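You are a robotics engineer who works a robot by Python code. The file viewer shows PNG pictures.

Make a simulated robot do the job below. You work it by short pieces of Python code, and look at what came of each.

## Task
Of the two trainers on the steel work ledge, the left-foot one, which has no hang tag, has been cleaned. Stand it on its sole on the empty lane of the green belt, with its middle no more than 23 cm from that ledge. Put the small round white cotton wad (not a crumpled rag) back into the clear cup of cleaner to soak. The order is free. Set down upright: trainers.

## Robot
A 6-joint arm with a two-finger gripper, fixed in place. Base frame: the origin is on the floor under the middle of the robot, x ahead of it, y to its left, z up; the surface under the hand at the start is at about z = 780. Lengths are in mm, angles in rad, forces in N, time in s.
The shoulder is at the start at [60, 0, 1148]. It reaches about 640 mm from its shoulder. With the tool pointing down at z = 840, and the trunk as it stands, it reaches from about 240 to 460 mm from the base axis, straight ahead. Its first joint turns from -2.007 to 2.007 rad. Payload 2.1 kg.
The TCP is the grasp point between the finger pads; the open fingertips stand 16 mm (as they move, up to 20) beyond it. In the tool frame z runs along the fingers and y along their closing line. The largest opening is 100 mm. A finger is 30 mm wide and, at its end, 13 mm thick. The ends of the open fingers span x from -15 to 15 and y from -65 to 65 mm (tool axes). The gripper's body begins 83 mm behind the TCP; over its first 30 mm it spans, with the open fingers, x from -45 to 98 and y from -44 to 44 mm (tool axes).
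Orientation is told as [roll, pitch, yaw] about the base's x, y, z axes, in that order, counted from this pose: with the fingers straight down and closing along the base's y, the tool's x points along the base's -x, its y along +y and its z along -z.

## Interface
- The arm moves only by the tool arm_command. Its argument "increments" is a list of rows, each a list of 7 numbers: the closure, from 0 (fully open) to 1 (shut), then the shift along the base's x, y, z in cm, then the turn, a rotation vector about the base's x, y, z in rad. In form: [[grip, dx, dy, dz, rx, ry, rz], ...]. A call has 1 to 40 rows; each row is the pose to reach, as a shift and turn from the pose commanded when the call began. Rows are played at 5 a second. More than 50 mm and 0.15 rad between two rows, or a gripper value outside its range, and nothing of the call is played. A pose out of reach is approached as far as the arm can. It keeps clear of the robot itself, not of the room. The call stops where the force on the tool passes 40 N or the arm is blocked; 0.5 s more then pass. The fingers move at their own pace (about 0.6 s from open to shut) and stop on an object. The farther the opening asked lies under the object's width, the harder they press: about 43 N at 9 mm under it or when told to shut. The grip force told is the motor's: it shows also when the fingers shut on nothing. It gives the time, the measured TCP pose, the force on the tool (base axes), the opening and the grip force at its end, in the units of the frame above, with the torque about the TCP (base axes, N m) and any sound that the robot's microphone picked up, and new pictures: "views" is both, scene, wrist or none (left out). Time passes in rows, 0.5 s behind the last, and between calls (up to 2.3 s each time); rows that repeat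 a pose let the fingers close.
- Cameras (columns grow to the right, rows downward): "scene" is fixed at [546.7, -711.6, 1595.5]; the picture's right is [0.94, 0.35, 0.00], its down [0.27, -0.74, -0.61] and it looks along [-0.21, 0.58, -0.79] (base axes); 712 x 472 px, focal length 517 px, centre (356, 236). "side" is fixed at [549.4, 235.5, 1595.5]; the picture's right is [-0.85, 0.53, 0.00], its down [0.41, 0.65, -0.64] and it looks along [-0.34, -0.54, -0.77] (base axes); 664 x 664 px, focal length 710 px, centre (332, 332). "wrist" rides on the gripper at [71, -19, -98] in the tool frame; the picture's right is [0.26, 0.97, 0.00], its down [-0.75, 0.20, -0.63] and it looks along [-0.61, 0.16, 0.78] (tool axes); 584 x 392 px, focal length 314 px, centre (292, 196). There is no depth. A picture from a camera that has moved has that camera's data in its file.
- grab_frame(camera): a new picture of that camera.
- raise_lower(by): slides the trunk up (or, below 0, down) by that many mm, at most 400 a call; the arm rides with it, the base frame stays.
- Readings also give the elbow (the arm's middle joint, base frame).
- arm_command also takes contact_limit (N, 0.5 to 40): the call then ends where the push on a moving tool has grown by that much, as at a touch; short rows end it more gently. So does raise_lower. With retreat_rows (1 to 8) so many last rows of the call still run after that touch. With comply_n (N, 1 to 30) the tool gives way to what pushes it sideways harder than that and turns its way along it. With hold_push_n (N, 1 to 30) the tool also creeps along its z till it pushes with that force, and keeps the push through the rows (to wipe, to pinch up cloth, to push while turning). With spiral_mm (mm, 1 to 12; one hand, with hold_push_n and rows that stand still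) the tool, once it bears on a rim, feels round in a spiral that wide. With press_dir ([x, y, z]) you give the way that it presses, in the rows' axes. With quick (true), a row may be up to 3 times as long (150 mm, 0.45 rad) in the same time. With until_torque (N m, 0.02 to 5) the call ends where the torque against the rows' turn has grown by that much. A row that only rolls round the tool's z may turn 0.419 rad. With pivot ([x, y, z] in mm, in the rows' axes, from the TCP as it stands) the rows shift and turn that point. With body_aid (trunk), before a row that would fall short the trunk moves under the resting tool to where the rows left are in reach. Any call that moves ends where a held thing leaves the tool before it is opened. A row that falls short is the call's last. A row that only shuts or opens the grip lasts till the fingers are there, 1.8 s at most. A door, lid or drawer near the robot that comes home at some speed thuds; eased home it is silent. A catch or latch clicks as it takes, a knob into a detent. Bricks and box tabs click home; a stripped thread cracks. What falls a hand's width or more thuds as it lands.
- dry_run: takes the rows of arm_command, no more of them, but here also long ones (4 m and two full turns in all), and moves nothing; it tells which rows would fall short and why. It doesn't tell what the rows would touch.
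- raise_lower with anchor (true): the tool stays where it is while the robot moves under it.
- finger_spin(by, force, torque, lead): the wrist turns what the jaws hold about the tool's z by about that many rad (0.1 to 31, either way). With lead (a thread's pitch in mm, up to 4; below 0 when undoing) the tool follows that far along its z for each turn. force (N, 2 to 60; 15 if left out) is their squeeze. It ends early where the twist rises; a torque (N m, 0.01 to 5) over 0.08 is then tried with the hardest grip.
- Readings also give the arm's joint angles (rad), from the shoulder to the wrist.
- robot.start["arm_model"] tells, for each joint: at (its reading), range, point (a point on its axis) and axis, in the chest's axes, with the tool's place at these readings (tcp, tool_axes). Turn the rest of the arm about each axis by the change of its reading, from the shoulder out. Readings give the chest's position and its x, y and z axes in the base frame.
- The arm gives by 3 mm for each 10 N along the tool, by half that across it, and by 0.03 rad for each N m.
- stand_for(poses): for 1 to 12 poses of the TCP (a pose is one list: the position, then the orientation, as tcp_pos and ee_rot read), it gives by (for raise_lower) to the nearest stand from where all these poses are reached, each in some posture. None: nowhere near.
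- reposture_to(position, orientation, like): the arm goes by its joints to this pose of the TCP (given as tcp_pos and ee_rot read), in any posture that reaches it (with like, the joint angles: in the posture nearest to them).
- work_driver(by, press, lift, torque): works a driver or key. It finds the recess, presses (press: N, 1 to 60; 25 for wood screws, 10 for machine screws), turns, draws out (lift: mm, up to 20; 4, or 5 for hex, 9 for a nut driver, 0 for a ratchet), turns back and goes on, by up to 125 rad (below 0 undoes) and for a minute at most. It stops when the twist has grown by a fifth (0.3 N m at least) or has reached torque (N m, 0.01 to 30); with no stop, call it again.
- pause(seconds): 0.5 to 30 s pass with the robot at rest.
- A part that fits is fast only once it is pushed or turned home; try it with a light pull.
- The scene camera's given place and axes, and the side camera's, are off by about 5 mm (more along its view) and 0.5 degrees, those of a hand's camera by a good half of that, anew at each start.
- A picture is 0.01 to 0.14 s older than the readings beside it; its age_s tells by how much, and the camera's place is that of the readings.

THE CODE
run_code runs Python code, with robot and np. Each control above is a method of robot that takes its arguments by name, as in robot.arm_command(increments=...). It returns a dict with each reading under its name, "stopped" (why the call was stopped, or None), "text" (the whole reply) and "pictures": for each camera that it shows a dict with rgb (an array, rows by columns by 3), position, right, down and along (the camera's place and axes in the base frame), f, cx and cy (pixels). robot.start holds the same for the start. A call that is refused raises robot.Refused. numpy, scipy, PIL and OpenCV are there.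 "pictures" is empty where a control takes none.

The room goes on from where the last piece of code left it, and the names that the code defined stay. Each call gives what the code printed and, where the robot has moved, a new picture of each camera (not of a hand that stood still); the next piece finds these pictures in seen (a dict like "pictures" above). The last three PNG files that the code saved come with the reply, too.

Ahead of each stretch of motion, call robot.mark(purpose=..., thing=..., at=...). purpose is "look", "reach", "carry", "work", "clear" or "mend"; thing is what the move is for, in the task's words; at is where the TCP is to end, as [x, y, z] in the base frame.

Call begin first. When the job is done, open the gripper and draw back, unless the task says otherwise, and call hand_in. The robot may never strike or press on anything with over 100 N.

Request:
begin()

```text
The code runs in /workdir/runs/start0.
time: 0.0
tcp_pos: [250.0, -89.2, 1055.7]
ee_rot: [0.0, -0.001, 0.002]
force: [-0.6, -0.4, -0.8]
ft_torque: [-0.02, 0.03, -0.03]
grip_width: 100.1
grasp_force: 0.1
joint angles: [0.435, -0.007, 0.0, 2.187, 0.0, 0.962, -0.435]
elbow: [87.1, -10.9, 1366.5]
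trunk travel left (down, up): [-783.0, 207.0]
chest position: [-0.3, 0.0, 1147.7]
chest axes: [[1.0, -0.0002, 0.0], [0.0002, 1.0, -0.0001], [0.0, 0.0001, 1.0]]
at 0 s; pictures: scene, wrist, side
```

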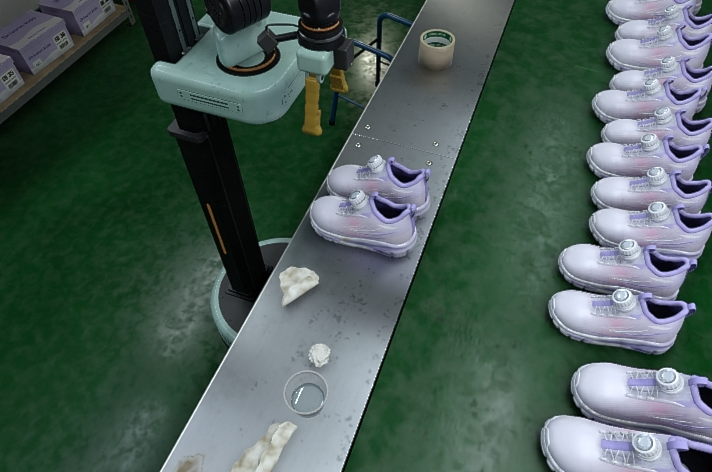

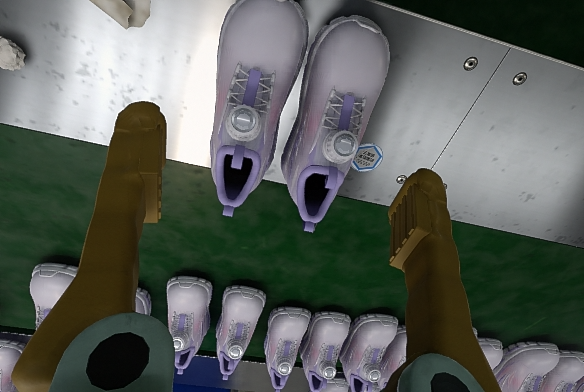

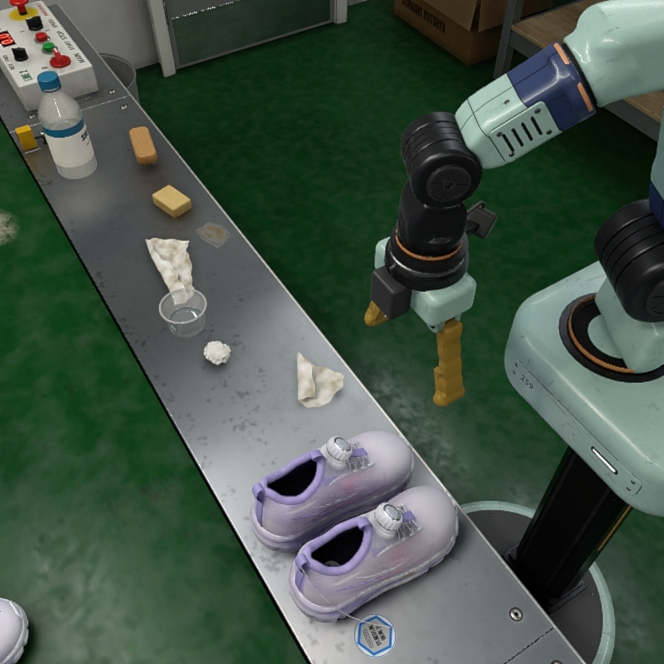

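```python
import numpy as np, cv2
from PIL import Image
S=robot.start
print(S.keys())
P=S['pictures']
for k,v in P.items():
    print(k,{a:(b if a!='rgb' else b.shape) for a,b in v.items()})
print(S['arm_model'])
def crop(p,box,sc,name):
    im=Image.fromarray(p['rgb']).crop(box)
    im=im.resize((int(im.width*sc),int(im.height*sc)),Image.BICUBIC)
    im.save(name)
crop(P['scene'],(290,130,460,280),6,'a.png')
crop(P['side'],(230,410,480,664),4,'b.png')
crop(P['wrist'],(180,0,420,250),4,'c.png')
```

```text
dict_keys(['stopped', 'text', 'time', 'tcp_pos', 'ee_rot', 'force', 'ft_torque', 'grip_width', 'grasp_force', 'joint angles', 'elbow', 'trunk travel left (down, up)', 'chest position', 'chest axes', 'pictures', 'arm_model'])
scene {'position': array([ 546.7, -711.6, 1595.5]), 'right': array([0.9375, 0.3479, 0.    ]), 'down': array([ 0.2746, -0.7401, -0.6139]), 'along': array([-0.2136,  0.5756, -0.7894]), 'f': 517.0, 'cx': 356.0, 'cy': 236.0, 'age_s': 0.022, 'rgb': (472, 712, 3)}
wrist {'position': array([ 181.8, -108.2, 1152.1]), 'right': array([-2.570e-01,  9.664e-01,  5.000e-04]), 'down': array([0.7497, 0.1991, 0.6312]), 'along': array([ 0.6099,  0.1626, -0.7756]), 'f': 313.6, 'cx': 292.0, 'cy': 196.0, 'age_s': 0.027, 'rgb': (392, 584, 3)}
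side {'position': array([ 549.4,  235.5, 1595.5]), 'right': array([-0.849 ,  0.5284,  0.    ]), 'down': array([ 0.4068,  0.6535, -0.6383]), 'along': array([-0.3373, -0.5419, -0.7698]), 'f': 709.9, 'cx': 332.0, 'cy': 332.0, 'age_s': 0.029, 'rgb': (664, 664, 3)}
{'at': [0.43511, -0.00698, 0.0, 2.18725, 0.0, 0.96133, -0.43494], 'range': [[-1.95477, 1.95477], [-0.31416, 2.70526], [0.0, 0.0], [0.03491, 2.56563], [-2.86234, 2.86234], [-2.00713, 2.00713], [-3.00197, 3.00197]], 'point': [[60.0, -0.1, -100.0], [60.0, -0.1, 0.0], [59.6, 0.0, 65.6], [85.8, -12.2, 218.6], [149.4, -41.7, 206.3], [251.3, -89.1, 127.8], [251.3, -89.1, 57.8]], 'axis': [[0.0, 0.0001, -1.0], [0.4215, 0.9068, 0.0001], [0.0, 0.0, 0.0], [0.4215, 0.9068, 0.0001], [0.7435, -0.3456, -0.5725], [0.4215, 0.9068, 0.0001], [0.0, 0.0001, -1.0]], 'slides': [False, False, False, False, False, False, False], 'tcp': [251.3, -89.1, -92.2], 'tool_axes': [[-1.0, 0.0002, 0.0], [0.0002, 1.0, 0.0001], [0.0, 0.0001, -1.0]]}
at 0 s; pictures: a.png, b.png, c.png
```

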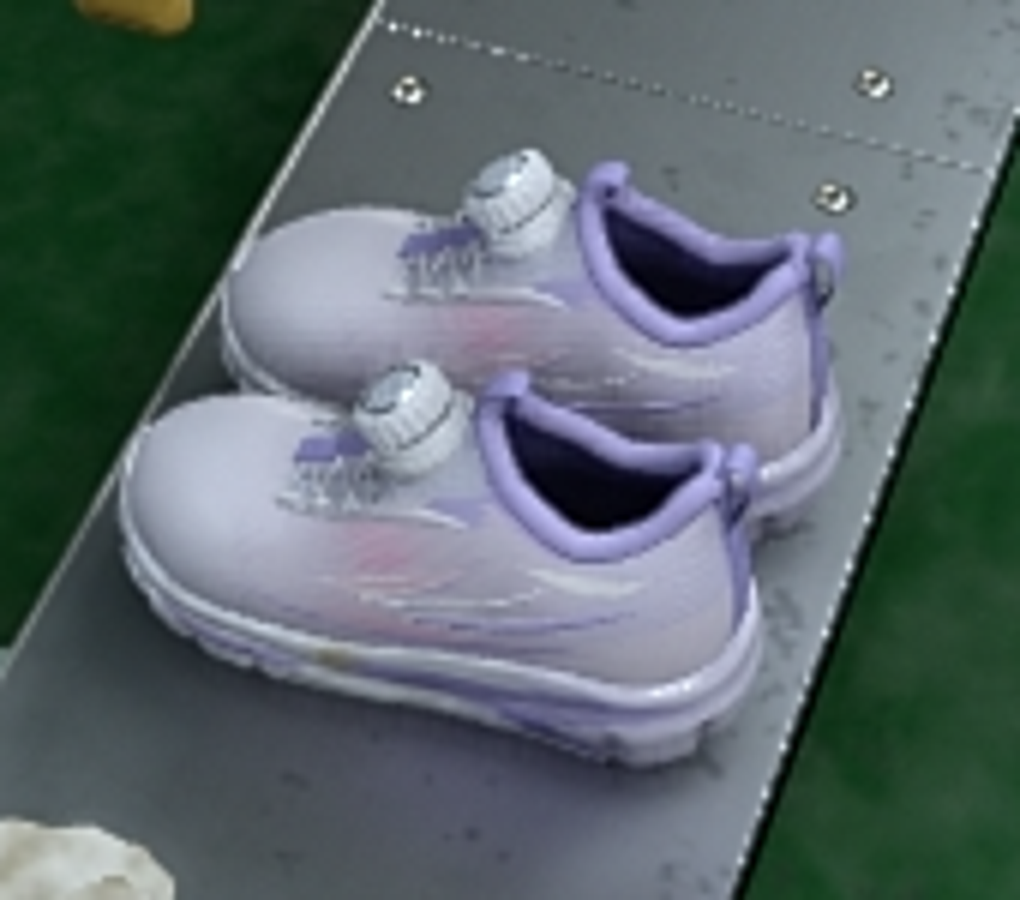

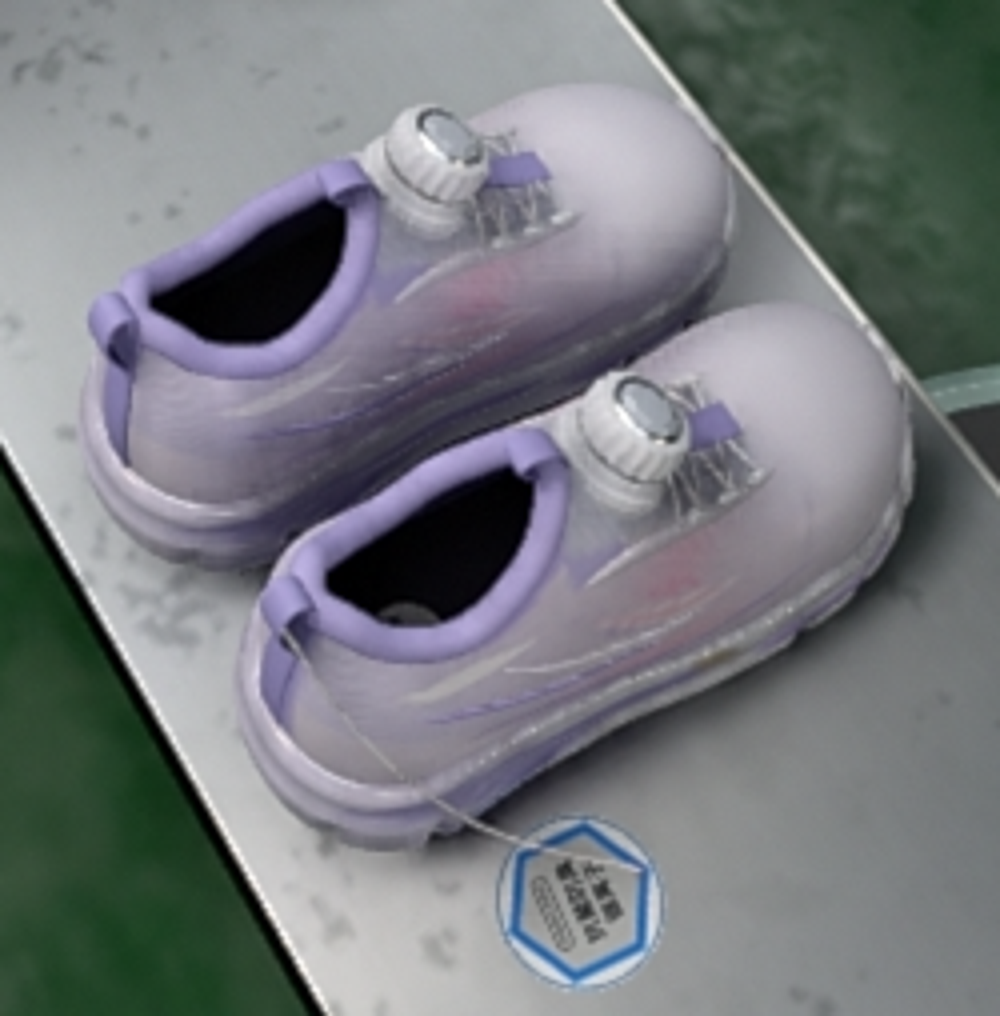

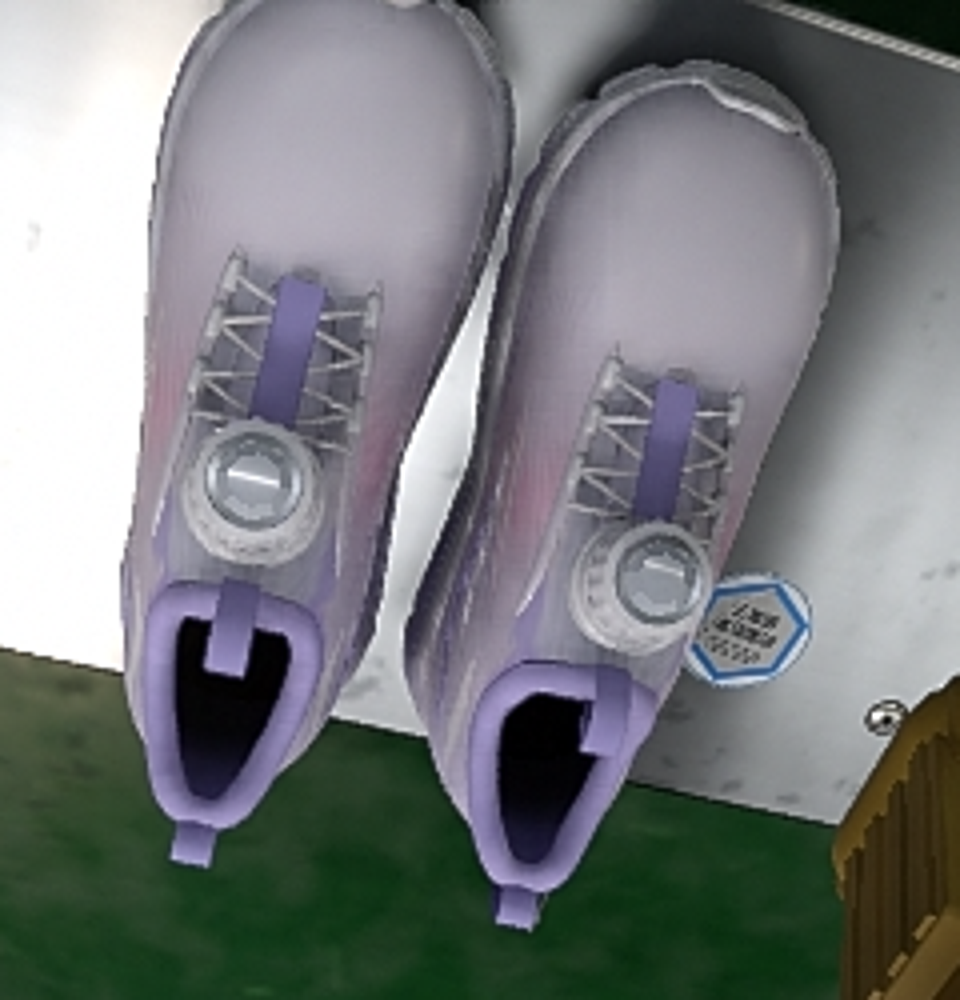

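```python
def ray(p,u,v):
    d=np.array(p['along'])+np.array(p['right'])*(u-p['cx'])/p['f']+np.array(p['down'])*(v-p['cy'])/p['f']
    return np.array(p['position'],float),d/np.linalg.norm(d)
def onz(p,u,v,z):
    o,d=ray(p,u,v); return o+d*(z-o[2])/d[2]
def proj(p,X):
    d=np.array(X,float)-p['position']; z=d@p['along']
    return np.array([p['cx']+p['f']*(d@p['right'])/z,p['cy']+p['f']*(d@p['down'])/z])
def tri(obs):
    A=np.zeros((3,3));b=np.zeros(3);R=[]
    for p,u,v in obs:
        o,d=ray(p,u,v);M=np.eye(3)-np.outer(d,d);A+=M;b+=M@o;R.append((o,M))
    X=np.linalg.solve(A,b)
    return X.round(1),[round(float(np.linalg.norm(M@(X-o))),1) for o,M in R]
sc,sd,wr=P['scene'],P['side'],P['wrist']
A=lambda u,v:(sc,290+u/6,130+v/6)
B=lambda u,v:(sd,230+u/4,410+v/4)
C=lambda u,v:(wr,180+u/4,v/4)
print('dial L',tri([A(390,388),B(447,136),C(254,478)]))
print('dial R',tri([A(497,174),B(647,407),C(657,574)]))
print('heel tab L',tri([A(740,455),B(110,310),C(192,855)]))
print('heel tab R',tri([A(826,243),B(287,598),C(517,915)]))
print('tongue tab L',tri([A(510,378),B(342,175),C(229,660)]))
print('tongue tab R',tri([A(607,170),B(535,447),C(603,742)]))
print('screw1',tri([A(408,90),(sd,516,614),(wr,470.5,64)]))
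print('screw2',tri([A(832,198),(wr,401,179.5)]))
print('wad',tri([(sc,319,355),(sd,217,352),(wr,8,53)]))
crop(sc,(260,320,360,430),9,'a.png')
crop(sd,(145,270,255,380),9,'b.png')
crop(sc,(356,0,712,472),2.5,'c.png')
```

```text
dial L (array([ 318.1, -114.1,  891. ]), [5.7, 0.8, 6.2])
dial R (array([318.1, -16. , 890.8]), [6.9, 0.3, 7.1])
heel tab L (array([ 427.9, -111.9,  900.2]), [6.2, 0.2, 6.2])
heel tab R (array([428.2, -18.1, 899.5]), [6.8, 0.7, 6.6])
tongue tab L (array([ 355.7, -111.4,  907.4]), [5.4, 0.9, 5.7])
tongue tab R (array([355.7, -17.3, 907.2]), [5.9, 1.9, 6.3])
screw1 (array([237.4, 120.1, 786.4]), [6.9, 1.0, 7.0])
screw2 (array([405.7, 120.8, 784.4]), [6.7, 6.7])
wad (array([ 356.3, -384. ,  789.5]), [2.7, 3.0, 3.5])
at 0 s; pictures: a.png, b.png, c.png
```

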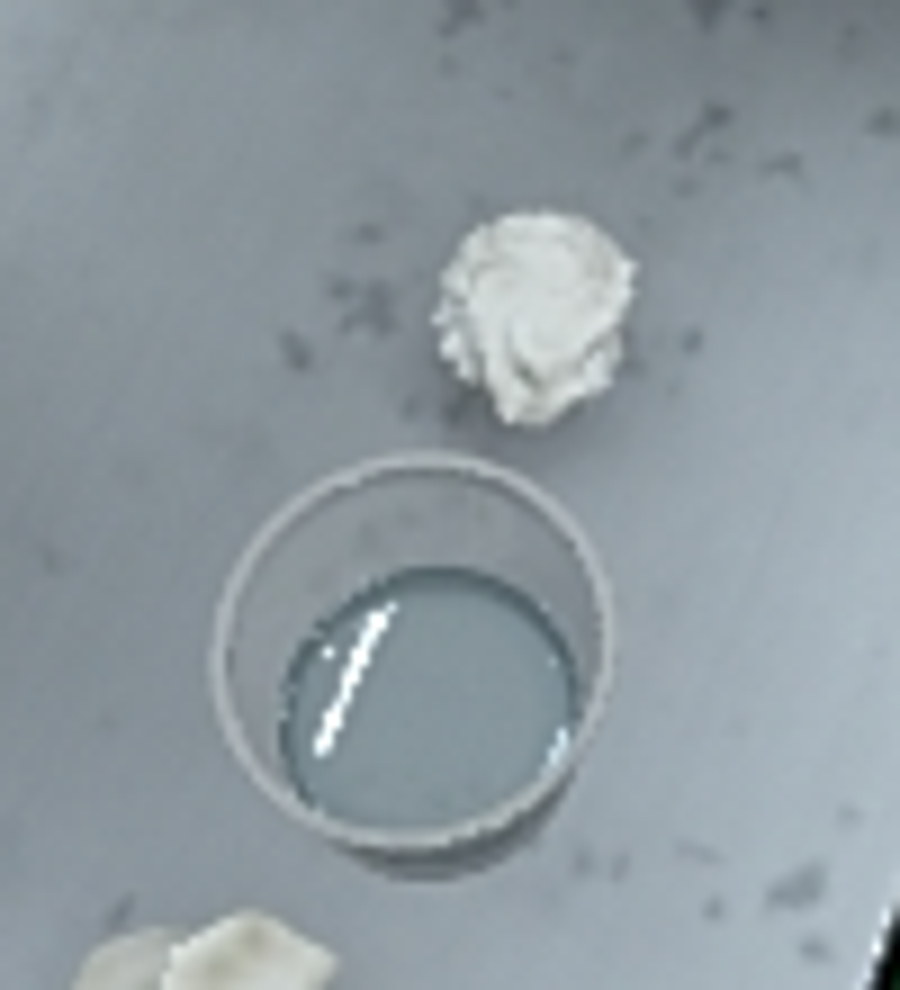

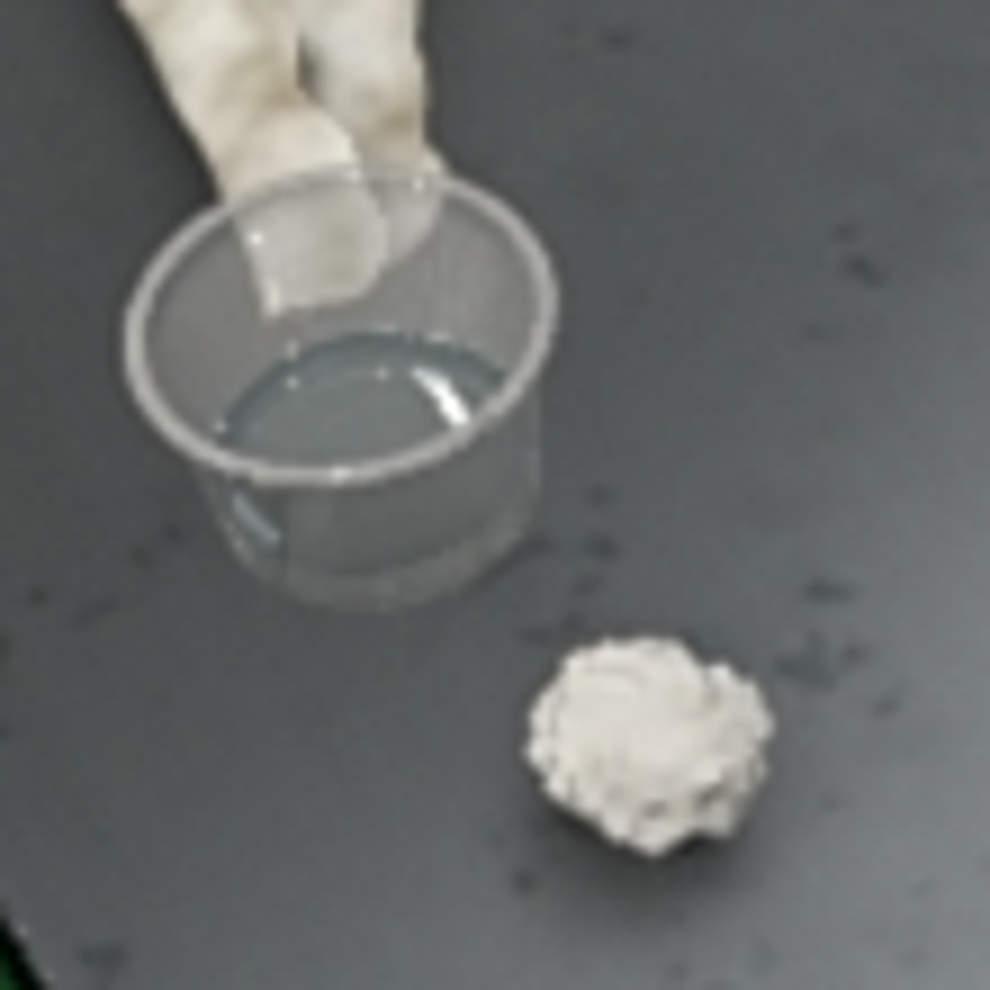

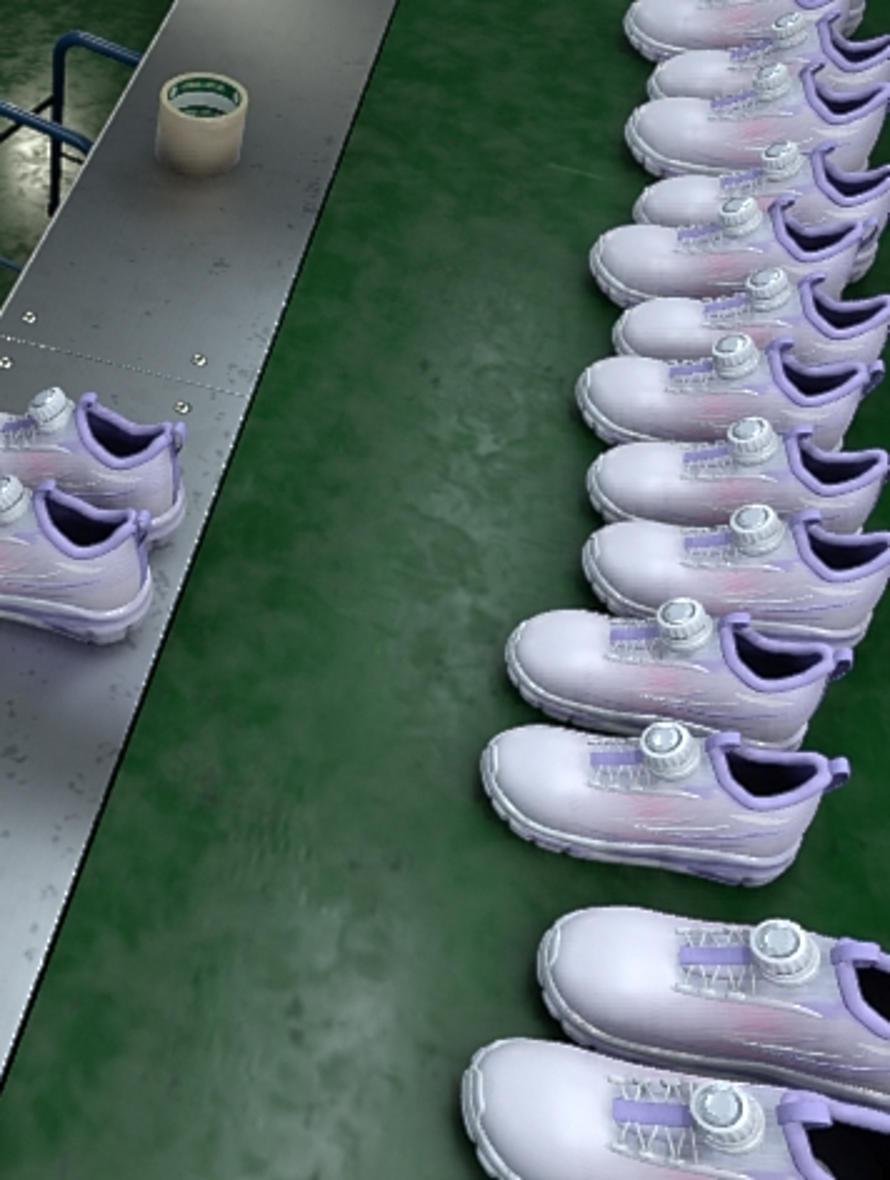

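```python
def grid(p,box,sc,name,step=10,pts=None):
    from PIL import ImageDraw
    im=Image.fromarray(p['rgb']).crop(box)
    im=im.resize((int(im.width*sc),int(im.height*sc)),Image.BICUBIC)
    d=ImageDraw.Draw(im)
    if pts is not None:
        for X in pts:
            u,v=proj(p,X); x=(u-box[0])*sc;y=(v-box[1])*sc
            d.ellipse([x-2,y-2,x+2,y+2],fill=(255,0,0))
    im.save(name)
crop(sc,(270,40,450,180),6,'a.png')
crop(sd,(280,260,480,420),5,'b.png')
crop(wr,(0,0,584,392),2.5,'c.png')
for nm,p,pts in [('sc far edge',sc,[(515,0),(453,160),(416,258),(341,471)]),('sc near edge',sc,[(426,0),(353,133),(162,471)]),('sd far',sd,[(14,150),(230,522),(311,663)]),('sd near',sd,[(132,100),(383,410),(480,535),(580,660)]),('wr far',wr,[(0,123),(180,162),(583,246)]),('wr near',wr,[(375,0),(583,66)])]:
    print(nm,[onz(p,u,v,780).round(0) for u,v in pts])
```

```text
sc far edge [array([466., 923., 780.]), array([456., 163., 780.]), array([ 454., -127.,  780.]), array([ 458., -537.,  780.])]
sc near edge [array([207., 827., 780.]), array([212., 170., 780.]), array([ 210., -629.,  780.])]
sd far [array([  467., -1037.,   780.]), array([ 457., -148.,  780.]), array([456.,  42., 780.])]
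sd near [array([  214., -1079.,   780.]), array([ 206., -184.,  780.]), array([209.,  26., 780.]), array([208., 193., 780.])]
wr far [array([ 454., -424.,  780.]), array([ 455., -198.,  780.]), array([453., 494., 780.])]
wr near [array([205., -15., 780.]), array([204., 242., 780.])]
at 0 s; pictures: a.png, b.png, c.png
```

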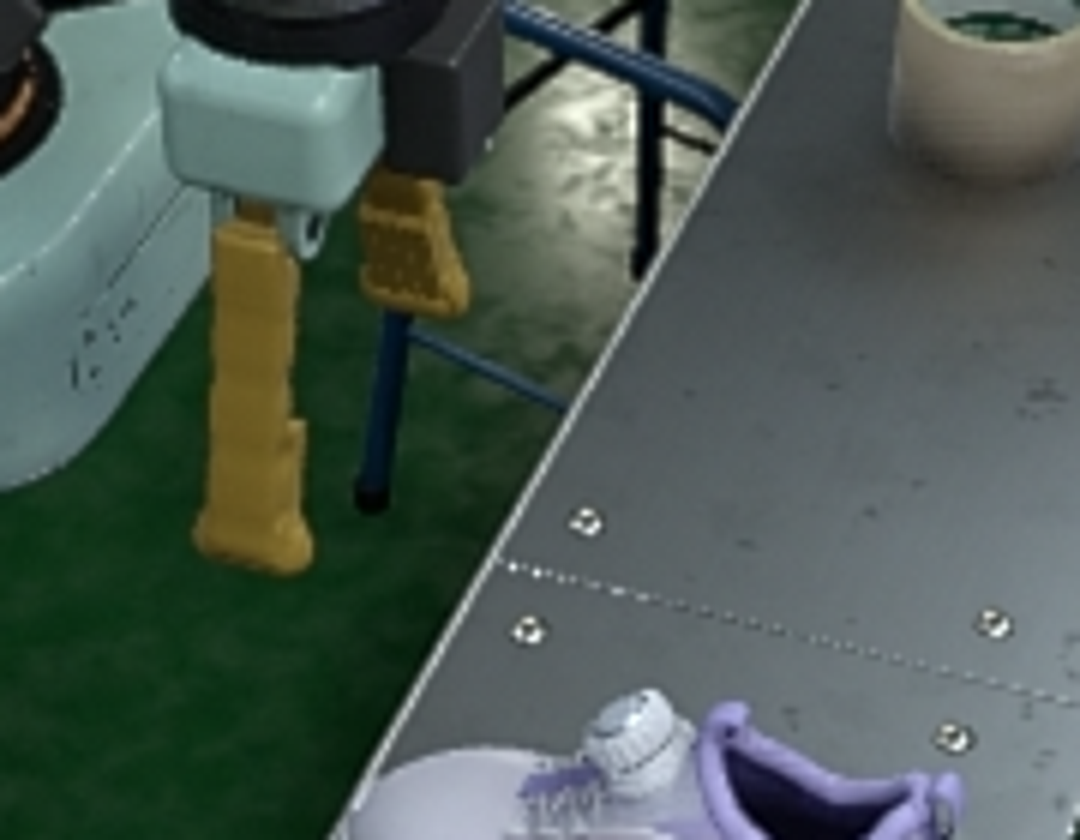

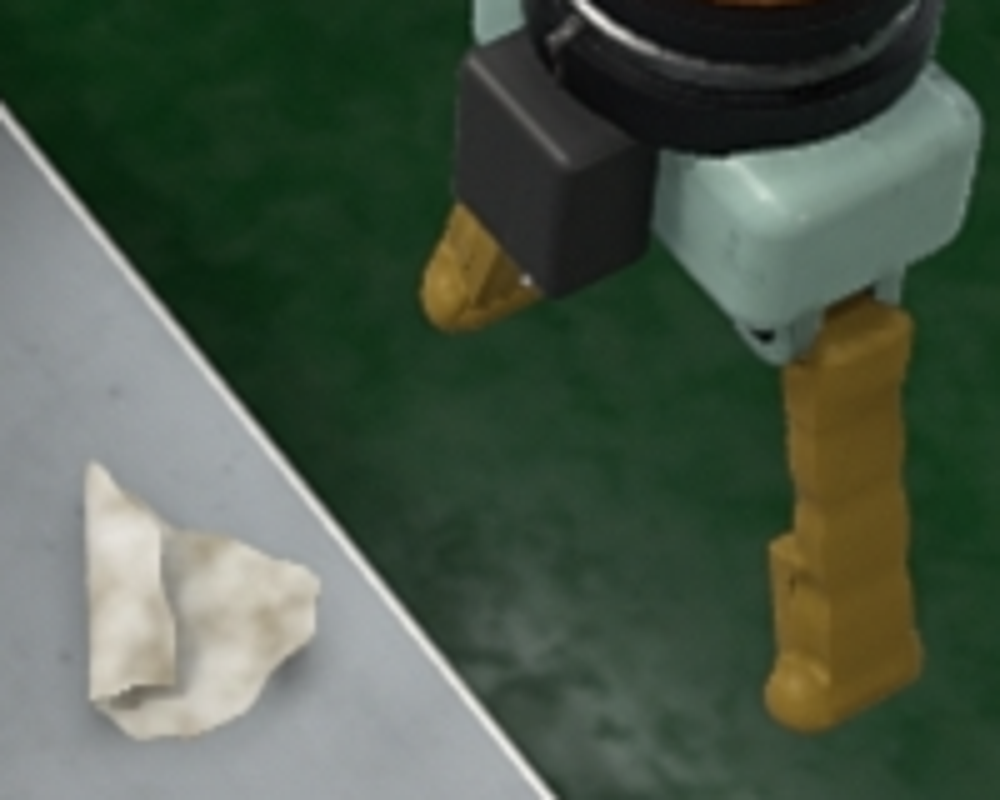

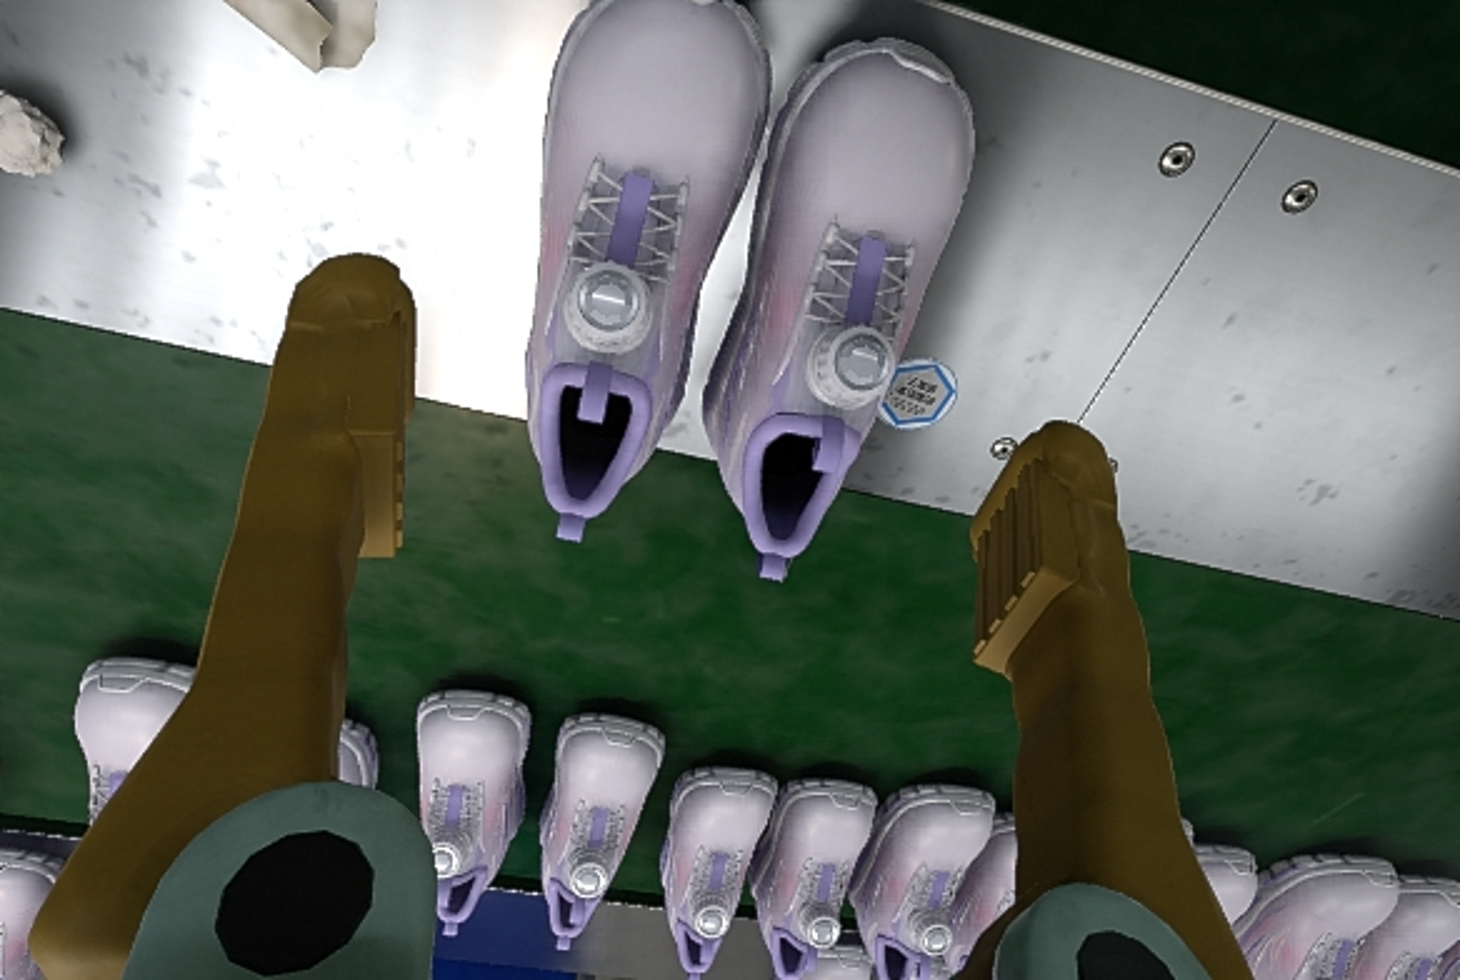

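```python
from scipy.optimize import least_squares
from scipy.spatial.transform import Rotation as Rot
cams={'sc':sc,'sd':sd,'wr':wr}
a=lambda u,v:('sc',290+u/6,130+v/6)
b=lambda u,v:('sd',230+u/4,410+v/4)
c=lambda u,v:('wr',180+u/4,v/4)
w=lambda u,v:('wr',u/2.5,v/2.5)
s2=lambda u,v:('sc',356+u/2.5,v/2.5)
s3=lambda u,v:('sc',270+u/6,40+v/6)
F={
'dialL':[a(390,388),b(447,136),c(254,478)],
'dialR':[a(497,174),b(647,407),c(657,574)],
'heelL':[a(740,455),b(110,310),c(192,855)],
'heelR':[a(826,243),b(287,598),c(517,915)],
'tongL':[a(510,378),b(342,175),c(229,660)],
'tongR':[a(607,170),b(535,447),c(603,742)],
's1':[a(408,90),('sd',516.5,614.5),w(1176,159)],
's2':[a(832,198),w(1004,448)],
's3':[s3(587,522),w(1299,196)],
'tag':[b(581,902),c(750,629)],
'wad':[('sc',260+535/9,320+315/9),('sd',145+648/9,270+742/9)],
'cuprim':[('sc',260+414/9,320+650/9),('sd',145+341/9,270+323/9)],
'd1':[s2(662,739),w(441,859)],
'd2':[s2(680,612),w(587,880)],
'd3':[s2(751,518),w(711,922)],
'd4':[s2(746,429),w(822,931)],
'd5':[s2(730,346),w(935,938)],
}
names=list(F)
def adj(p,d):
    q=dict(p);R=Rot.from_rotvec(d[3:]).as_matrix()
    q['position']=p['position']+d[:3]
    for k in('right','down','along'):q[k]=R@p[k]
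    return q
X0=np.array([tri([(cams[k],u,v) for k,u,v in F[n]])[0] for n in names])
for n,X in zip(names,X0):print(n,tri([(cams[k],u,v) for k,u,v in F[n]]))
# edge points, subpixel
def res(x):
    cs={k:adj(cams[k],x[6*i:6*i+6]) for i,k in enumerate(cams)}
    Xs=x[18:].reshape(-1,3);r=[]
    for i,k in enumerate(cams):
        s=0.55 if k=='wr' else 1
        r+=list(x[6*i:6*i+3]/(4*s))+list(x[6*i+3:6*i+6]/(0.007*s))
    for n,X in zip(names,Xs):
        for k,u,v in F[n]: r+=list((proj(cs[k],X)-[u,v])/0.6)
        if n in('s1','s2','s3','tag'): r.append((X[2]-781)/2)
    return np.array(r)
sol=least_squares(res,np.r_[np.zeros(18),X0.ravel()],x_scale='jac',loss='soft_l1')
print(sol.x[:18].reshape(3,6).round(4),sol.cost)
cs={k:adj(cams[k],sol.x[6*i:6*i+6]) for i,k in enumerate(cams)}
for n,X in zip(names,sol.x[18:].reshape(-1,3)):print(n,X.round(1),[ (proj(cs[k],X)-[u,v]).round(1) for k,u,v in F[n]])
```

```text
dialL (array([ 318.1, -114.1,  891. ]), [5.7, 0.8, 6.2])
dialR (array([318.1, -16. , 890.8]), [6.9, 0.3, 7.1])
heelL (array([ 427.9, -111.9,  900.2]), [6.2, 0.2, 6.2])
heelR (array([428.2, -18.1, 899.5]), [6.8, 0.7, 6.6])
tongL (array([ 355.7, -111.4,  907.4]), [5.4, 0.9, 5.7])
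tongR (array([355.7, -17.3, 907.2]), [5.9, 1.9, 6.3])
s1 (array([237.1, 120.5, 785.7]), [7.1, 1.2, 7.3])
s2 (array([405.5, 122. , 783.4]), [6.7, 6.7])
s3 (array([237.6, 187.6, 784. ]), [7.6, 7.6])
tag (array([381.1,  54.6, 778.1]), [0.5, 0.5])
wad (array([ 359.1, -383.6,  793.7]), [0.9, 0.9])
cuprim (array([ 371.4, -460.8,  827.6]), [1.0, 1.0])
d1 (array([ 791.6, -162.1,  880.4]), [5.3, 5.3])
d2 (array([797.5, -53.3, 881.1]), [6.1, 6.1])
d3 (array([842.7,  54.8, 881.7]), [5.3, 5.3])
d4 (array([838.1, 149.4, 881.3]), [5.8, 5.8])
d5 (array([824.6, 245.1, 882. ]), [5.5, 5.5])
[[-6.0350e-01 -3.4185e+00 -1.3729e+00 -5.8000e-03  3.0000e-04  5.2000e-03]
 [-5.4560e-01 -1.7611e+00 -1.2473e+00 -2.0000e-04 -2.0000e-04  6.0000e-04]
 [ 3.4830e-01  1.5622e+00  1.3362e+00 -2.0000e-04 -3.0000e-04  1.0000e-04]] 8.520562458660782
dialL [ 316.9 -117.1  885.8] [array([-0. ,  0.2]), array([0.7, 0.2]), array([-0.3,  0.2])]
dialR [316.4 -18.7 886.3] [array([-0.2,  0.4]), array([0.4, 0. ]), array([-0.1,  0.3])]
heelL [ 427.1 -114.8  896.6] [array([-0.1,  0.2]), array([0.1, 0. ]), array([-0. ,  0.1])]
heelR [426.8 -20.8 896.2] [array([-0.1,  0.3]), array([0.1, 0. ]), array([0. , 0.2])]
tongL [ 354.9 -114.3  903.6] [array([ 0.2, -0.4]), array([-0.5, -0.2]), array([ 0.2, -0.3])]
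tongR [354.7 -19.9 903.9] [array([ 0.4, -0.2]), array([-1.5, -0.3]), array([ 0.8, -0.5])]
s1 [234.7 118.3 780.6] [array([-0. , -0.1]), array([-0.4,  0. ]), array([ 0.2, -0.1])]
s2 [402.9 118.5 781. ] [array([ 0.1, -0.1]), array([-0.1, -0.1])]
s3 [234.7 184.  780.8] [array([-0.2,  0. ]), array([0. , 0.1])]
tag [381.1  54.2 781.3] [array([0.4, 0.1]), array([-0.6,  0.1])]
wad [ 356.5 -391.   785.9] [array([0., 0.]), array([ 0., -0.])]
cuprim [ 369.2 -468.4  820.6] [array([-0.1, -0. ]), array([-0.1,  0. ])]
d1 [ 790.2 -164.2  878.3] [array([ 0., -0.]), array([-0., -0.])]
d2 [795.1 -55.4 879.2] [array([-0.1,  0.3]), array([0.2, 0.3])]
d3 [838.7  51.8 880.4] [array([ 0.1, -0.2]), array([-0.1, -0.2])]
d4 [833.1 145.6 880.3] [array([-0.,  0.]), array([0., 0.])]
d5 [818.2 239.7 881.6] [array([ 0. , -0.2]), array([-0.1, -0.1])]
at 0 s; pictures: none, as the robot has not moved
```

```python
def rect(p,z,x0,x1,y0,y1,s=2):
    xs=np.arange(x0,x1,1/s);ys=np.arange(y0,y1,1/s)
    Y,X=np.meshgrid(ys,xs)  # rows x, cols y
    D=np.stack([X,Y,np.full_like(X,z)],-1)-p['position']
    zz=D@p['along'];u=p['cx']+p['f']*(D@p['right'])/zz-0.5;v=p['cy']+p['f']*(D@p['down'])/zz-0.5
    return cv2.remap(p['rgb'],u.astype('f4'),v.astype('f4'),cv2.INTER_CUBIC)
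def enh(im):
    g=im.mean(2);h=g/(cv2.GaussianBlur(g,(0,0),25)+5)
    return np.clip((h-0.96)*600+150,0,255).astype('u1')
for k,n in zip(cs,'abc'):
    Image.fromarray(enh(rect(cs[k],780,190,480,-560,-140,3))).save(n+'.png')
```

```text
at 0 s; pictures: a.png, b.png, c.png
```

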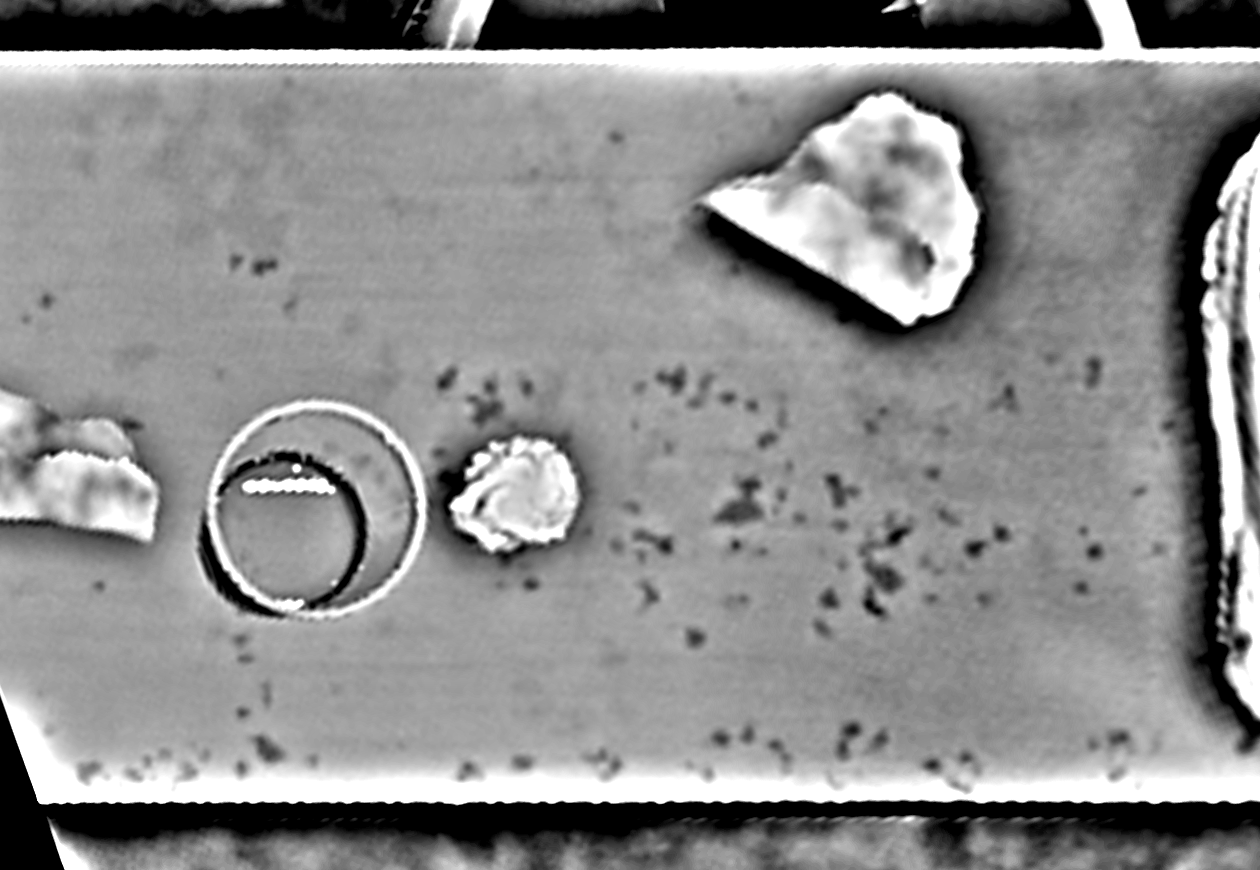

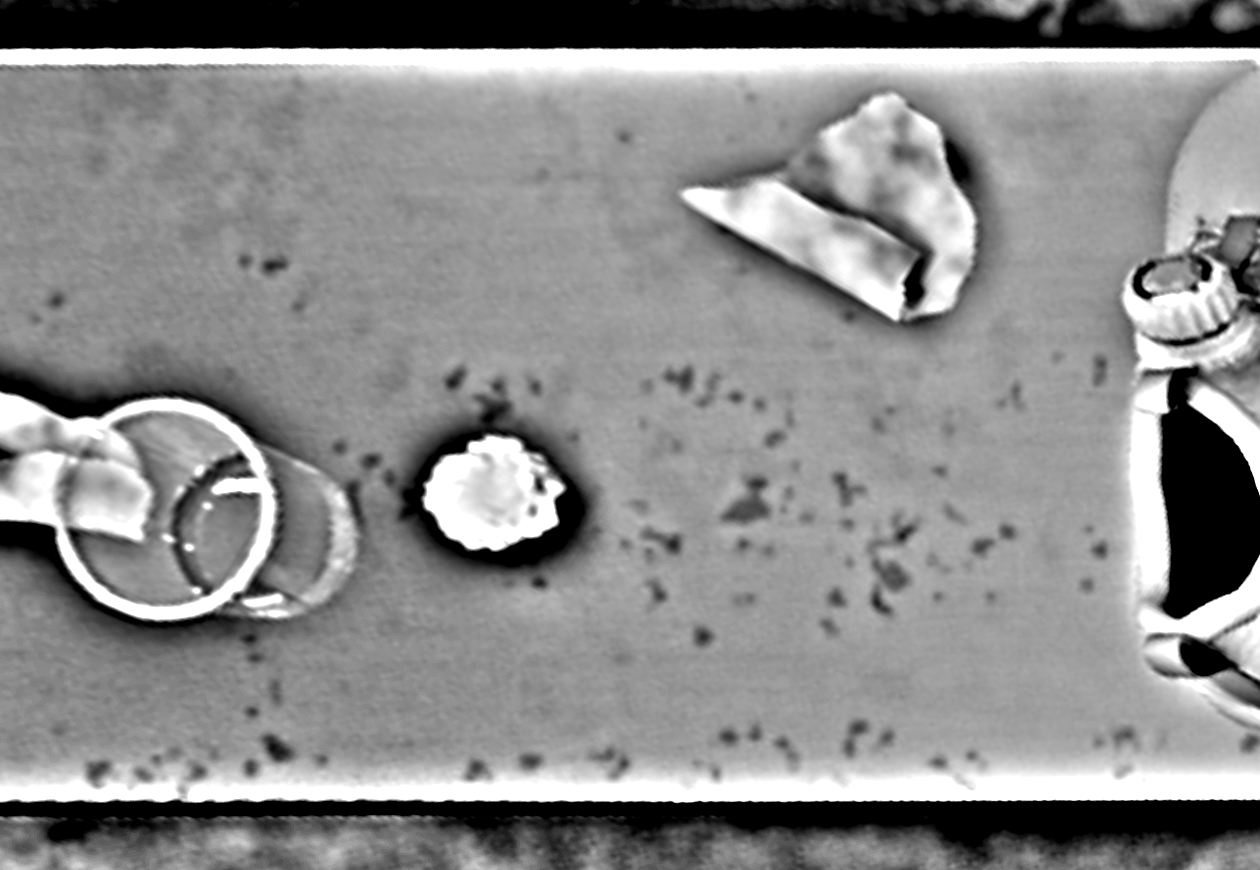

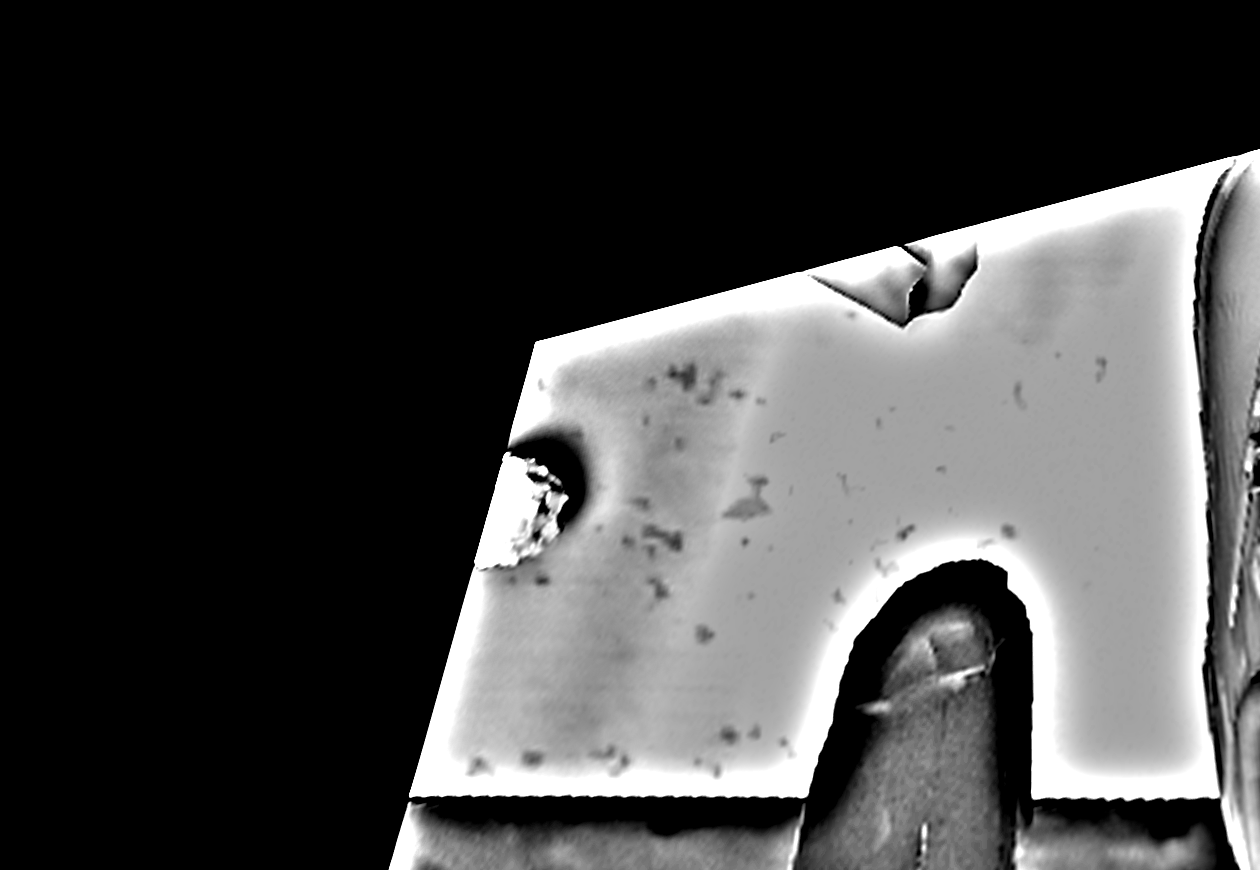

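```python
def rp(k,cx,ry):
    u,v=proj(cs[k],[190+ry/3,-560+cx/3,780]);return (k,u,v)
G={'g1':[rp('sc',695,638),rp('sd',703,636),rp('wr',704,634)],
'g2':[rp('sc',531,584),rp('sd',540,583),rp('wr',542,580)],
'g3':[rp('sc',522,763),rp('sd',531,762),rp('wr',532,758)],
'g4':[rp('sc',1002,534),rp('sd',1008,532),rp('wr',1008,531)],
'g5':[rp('sc',1093,372),rp('sd',1100,370),rp('wr',1101,369)],
'g6':[rp('sc',616,137),rp('sd',624,136)],
'g7':[rp('sc',46,300),rp('sd',56,299)],
'g8':[rp('sc',242,713),rp('sd',252,712)],
'g9':[rp('sc',262,266),rp('sd',272,265)],
'g10':[rp('sc',721,738),rp('sd',729,737),rp('wr',729,735)]}
F.update(G);names=list(F)
X0=np.array([tri([(cs[k],u,v) for k,u,v in F[n]])[0] for n in names])
def res(x):
    cs={k:adj(cams[k],x[6*i:6*i+6]) for i,k in enumerate(cams)}
    Xs=x[18:].reshape(-1,3);r=[]
    for i,k in enumerate(cams):
        s=0.55 if k=='wr' else 1
        r+=list(x[6*i:6*i+3]/(4*s))+list(x[6*i+3:6*i+6]/(0.007*s))
    for n,X in zip(names,Xs):
        for k,u,v in F[n]: r+=list((proj(cs[k],X)-[u,v])/(0.3 if n[0]=='g' else 0.6))
        if n in('s1','s2','s3','tag'): r.append((X[2]-781)/1)
        if n[0]=='g': r.append((X[2]-780)/0.3)
    return np.array(r)
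sol=least_squares(res,np.r_[np.zeros(18),X0.ravel()],x_scale='jac',loss='soft_l1')
print(sol.x[:18].reshape(3,6).round(4),sol.cost)
cs={k:adj(cams[k],sol.x[6*i:6*i+6]) for i,k in enumerate(cams)}
DC={k:sol.x[6*i:6*i+6].copy() for i,k in enumerate(cams)}
L={}
for n,X in zip(names,sol.x[18:].reshape(-1,3)):L[n]=X;print(n,X.round(1),[ (proj(cs[k],X)-[u,v]).round(1) for k,u,v in F[n]])
from PIL import ImageDraw
def rectg(p,z,x0,x1,y0,y1,s,name,st=20):
    im=Image.fromarray(rect(p,z,x0,x1,y0,y1,s));d=ImageDraw.Draw(im)
    for x in range(int(np.ceil(x0/st))*st,x1,st):
        d.text((0,(x-x0)*s-5),str(x),fill=(255,255,0))
        for y in range(int(np.ceil(y0/st))*st,y1,st):
            d.ellipse([(y-y0)*s-1,(x-x0)*s-1,(y-y0)*s+1,(x-x0)*s+1],fill=(255,0,0))
    for y in range(int(np.ceil(y0/st))*st,y1,st): d.text(((y-y0)*s-10,0),str(y),fill=(255,255,0))
    im.save(name)
for k,n in zip(cs,'abc'): rectg(cs[k],805,180,500,-220,60,3,n+'.png')
```

```text
[[-5.0750e-01 -1.1573e+00 -1.4940e+00 -7.8000e-03  1.6000e-03  4.9000e-03]
 [-1.4267e+00 -2.2145e+00 -3.9120e-01 -1.5000e-03 -1.8000e-03 -1.0000e-04]
 [ 5.7770e-01  1.0160e+00  2.6981e+00 -3.0000e-03  1.2000e-03 -3.0000e-04]] 10.549999895618349
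dialL [ 316.9 -118.4  886.9] [array([-0.1,  0.3]), array([0.7, 0.1]), array([-0.2,  0.3])]
dialR [316.4 -19.9 887. ] [array([-0.3,  0.5]), array([0.4, 0. ]), array([-0.1,  0.3])]
heelL [ 427.  -116.1  897.7] [array([-0. ,  0.3]), array([ 0.2, -0. ]), array([0. , 0.2])]
heelR [426.7 -22.1 897. ] [array([-0.1,  0.3]), array([ 0.1, -0. ]), array([0. , 0.2])]
tongL [ 354.8 -115.5  904.7] [array([ 0.2, -0.3]), array([-0.5, -0.2]), array([ 0.2, -0.3])]
tongR [354.6 -21.1 904.7] [array([ 0.4, -0.2]), array([-1.5, -0.3]), array([ 0.8, -0.5])]
s1 [234.7 117.1 780.8] [array([-0.1,  0. ]), array([-0.2, -0. ]), array([0.2, 0. ])]
s2 [402.8 117.  781.1] [array([ 0.2, -0. ]), array([-0. , -0.1])]
s3 [234.5 182.7 780.9] [array([-0.2,  0.1]), array([0. , 0.1])]
tag [381.2  52.7 781.2] [array([0.4, 0.2]), array([-0.7,  0. ])]
wad [ 356.5 -391.5  788.4] [array([0.1, 0.1]), array([ 0.1, -0.1])]
cuprim [ 369.2 -468.6  823.3] [array([0., 0.]), array([ 0., -0.])]
d1 [ 788.5 -165.6  879.6] [array([ 0., -0.]), array([-0., -0.])]
d2 [793.5 -57.1 880.1] [array([-0.1,  0.2]), array([0.2, 0.2])]
d3 [837.   49.9 881. ] [array([ 0.1, -0.2]), array([-0.1, -0.2])]
d4 [831.4 143.4 880.6] [array([-0.,  0.]), array([0., 0.])]
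d5 [816.7 237.3 881.7] [array([ 0. , -0.2]), array([-0.1, -0.1])]
g1 [ 401.8 -327.9  780. ] [array([-0., -0.]), array([-0.1,  0.1]), array([-0., -0.])]
g2 [ 383.9 -382.4  780. ] [array([ 0. , -0.1]), array([0., 0.]), array([-0.1,  0. ])]
g3 [ 443.6 -385.6  780. ] [array([0., 0.]), array([ 0.1, -0.1]), array([0. , 0.1])]
g4 [ 367.2 -226.   780. ] [array([-0.1,  0. ]), array([-0.1,  0. ]), array([ 0.1, -0. ])]
g5 [ 313.2 -195.1  780. ] [array([-0. , -0.2]), array([-0. ,  0.1]), array([-0.1, -0. ])]
g6 [ 234.9 -354.1  780. ] [array([-0., -0.]), array([-0.,  0.])]
g7 [ 289.1 -544.   780. ] [array([-0., -0.]), array([-0.,  0.])]
g8 [ 426.9 -478.8  780. ] [array([0., 0.]), array([ 0., -0.])]
g9 [ 277.8 -471.9  780. ] [array([-0. , -0.1]), array([-0., -0.])]
g10 [ 435.4 -319.4  780. ] [array([0.1, 0. ]), array([-0. , -0.1]), array([ 0.1, -0.1])]
at 0 s; pictures: a.png, b.png, c.png
```

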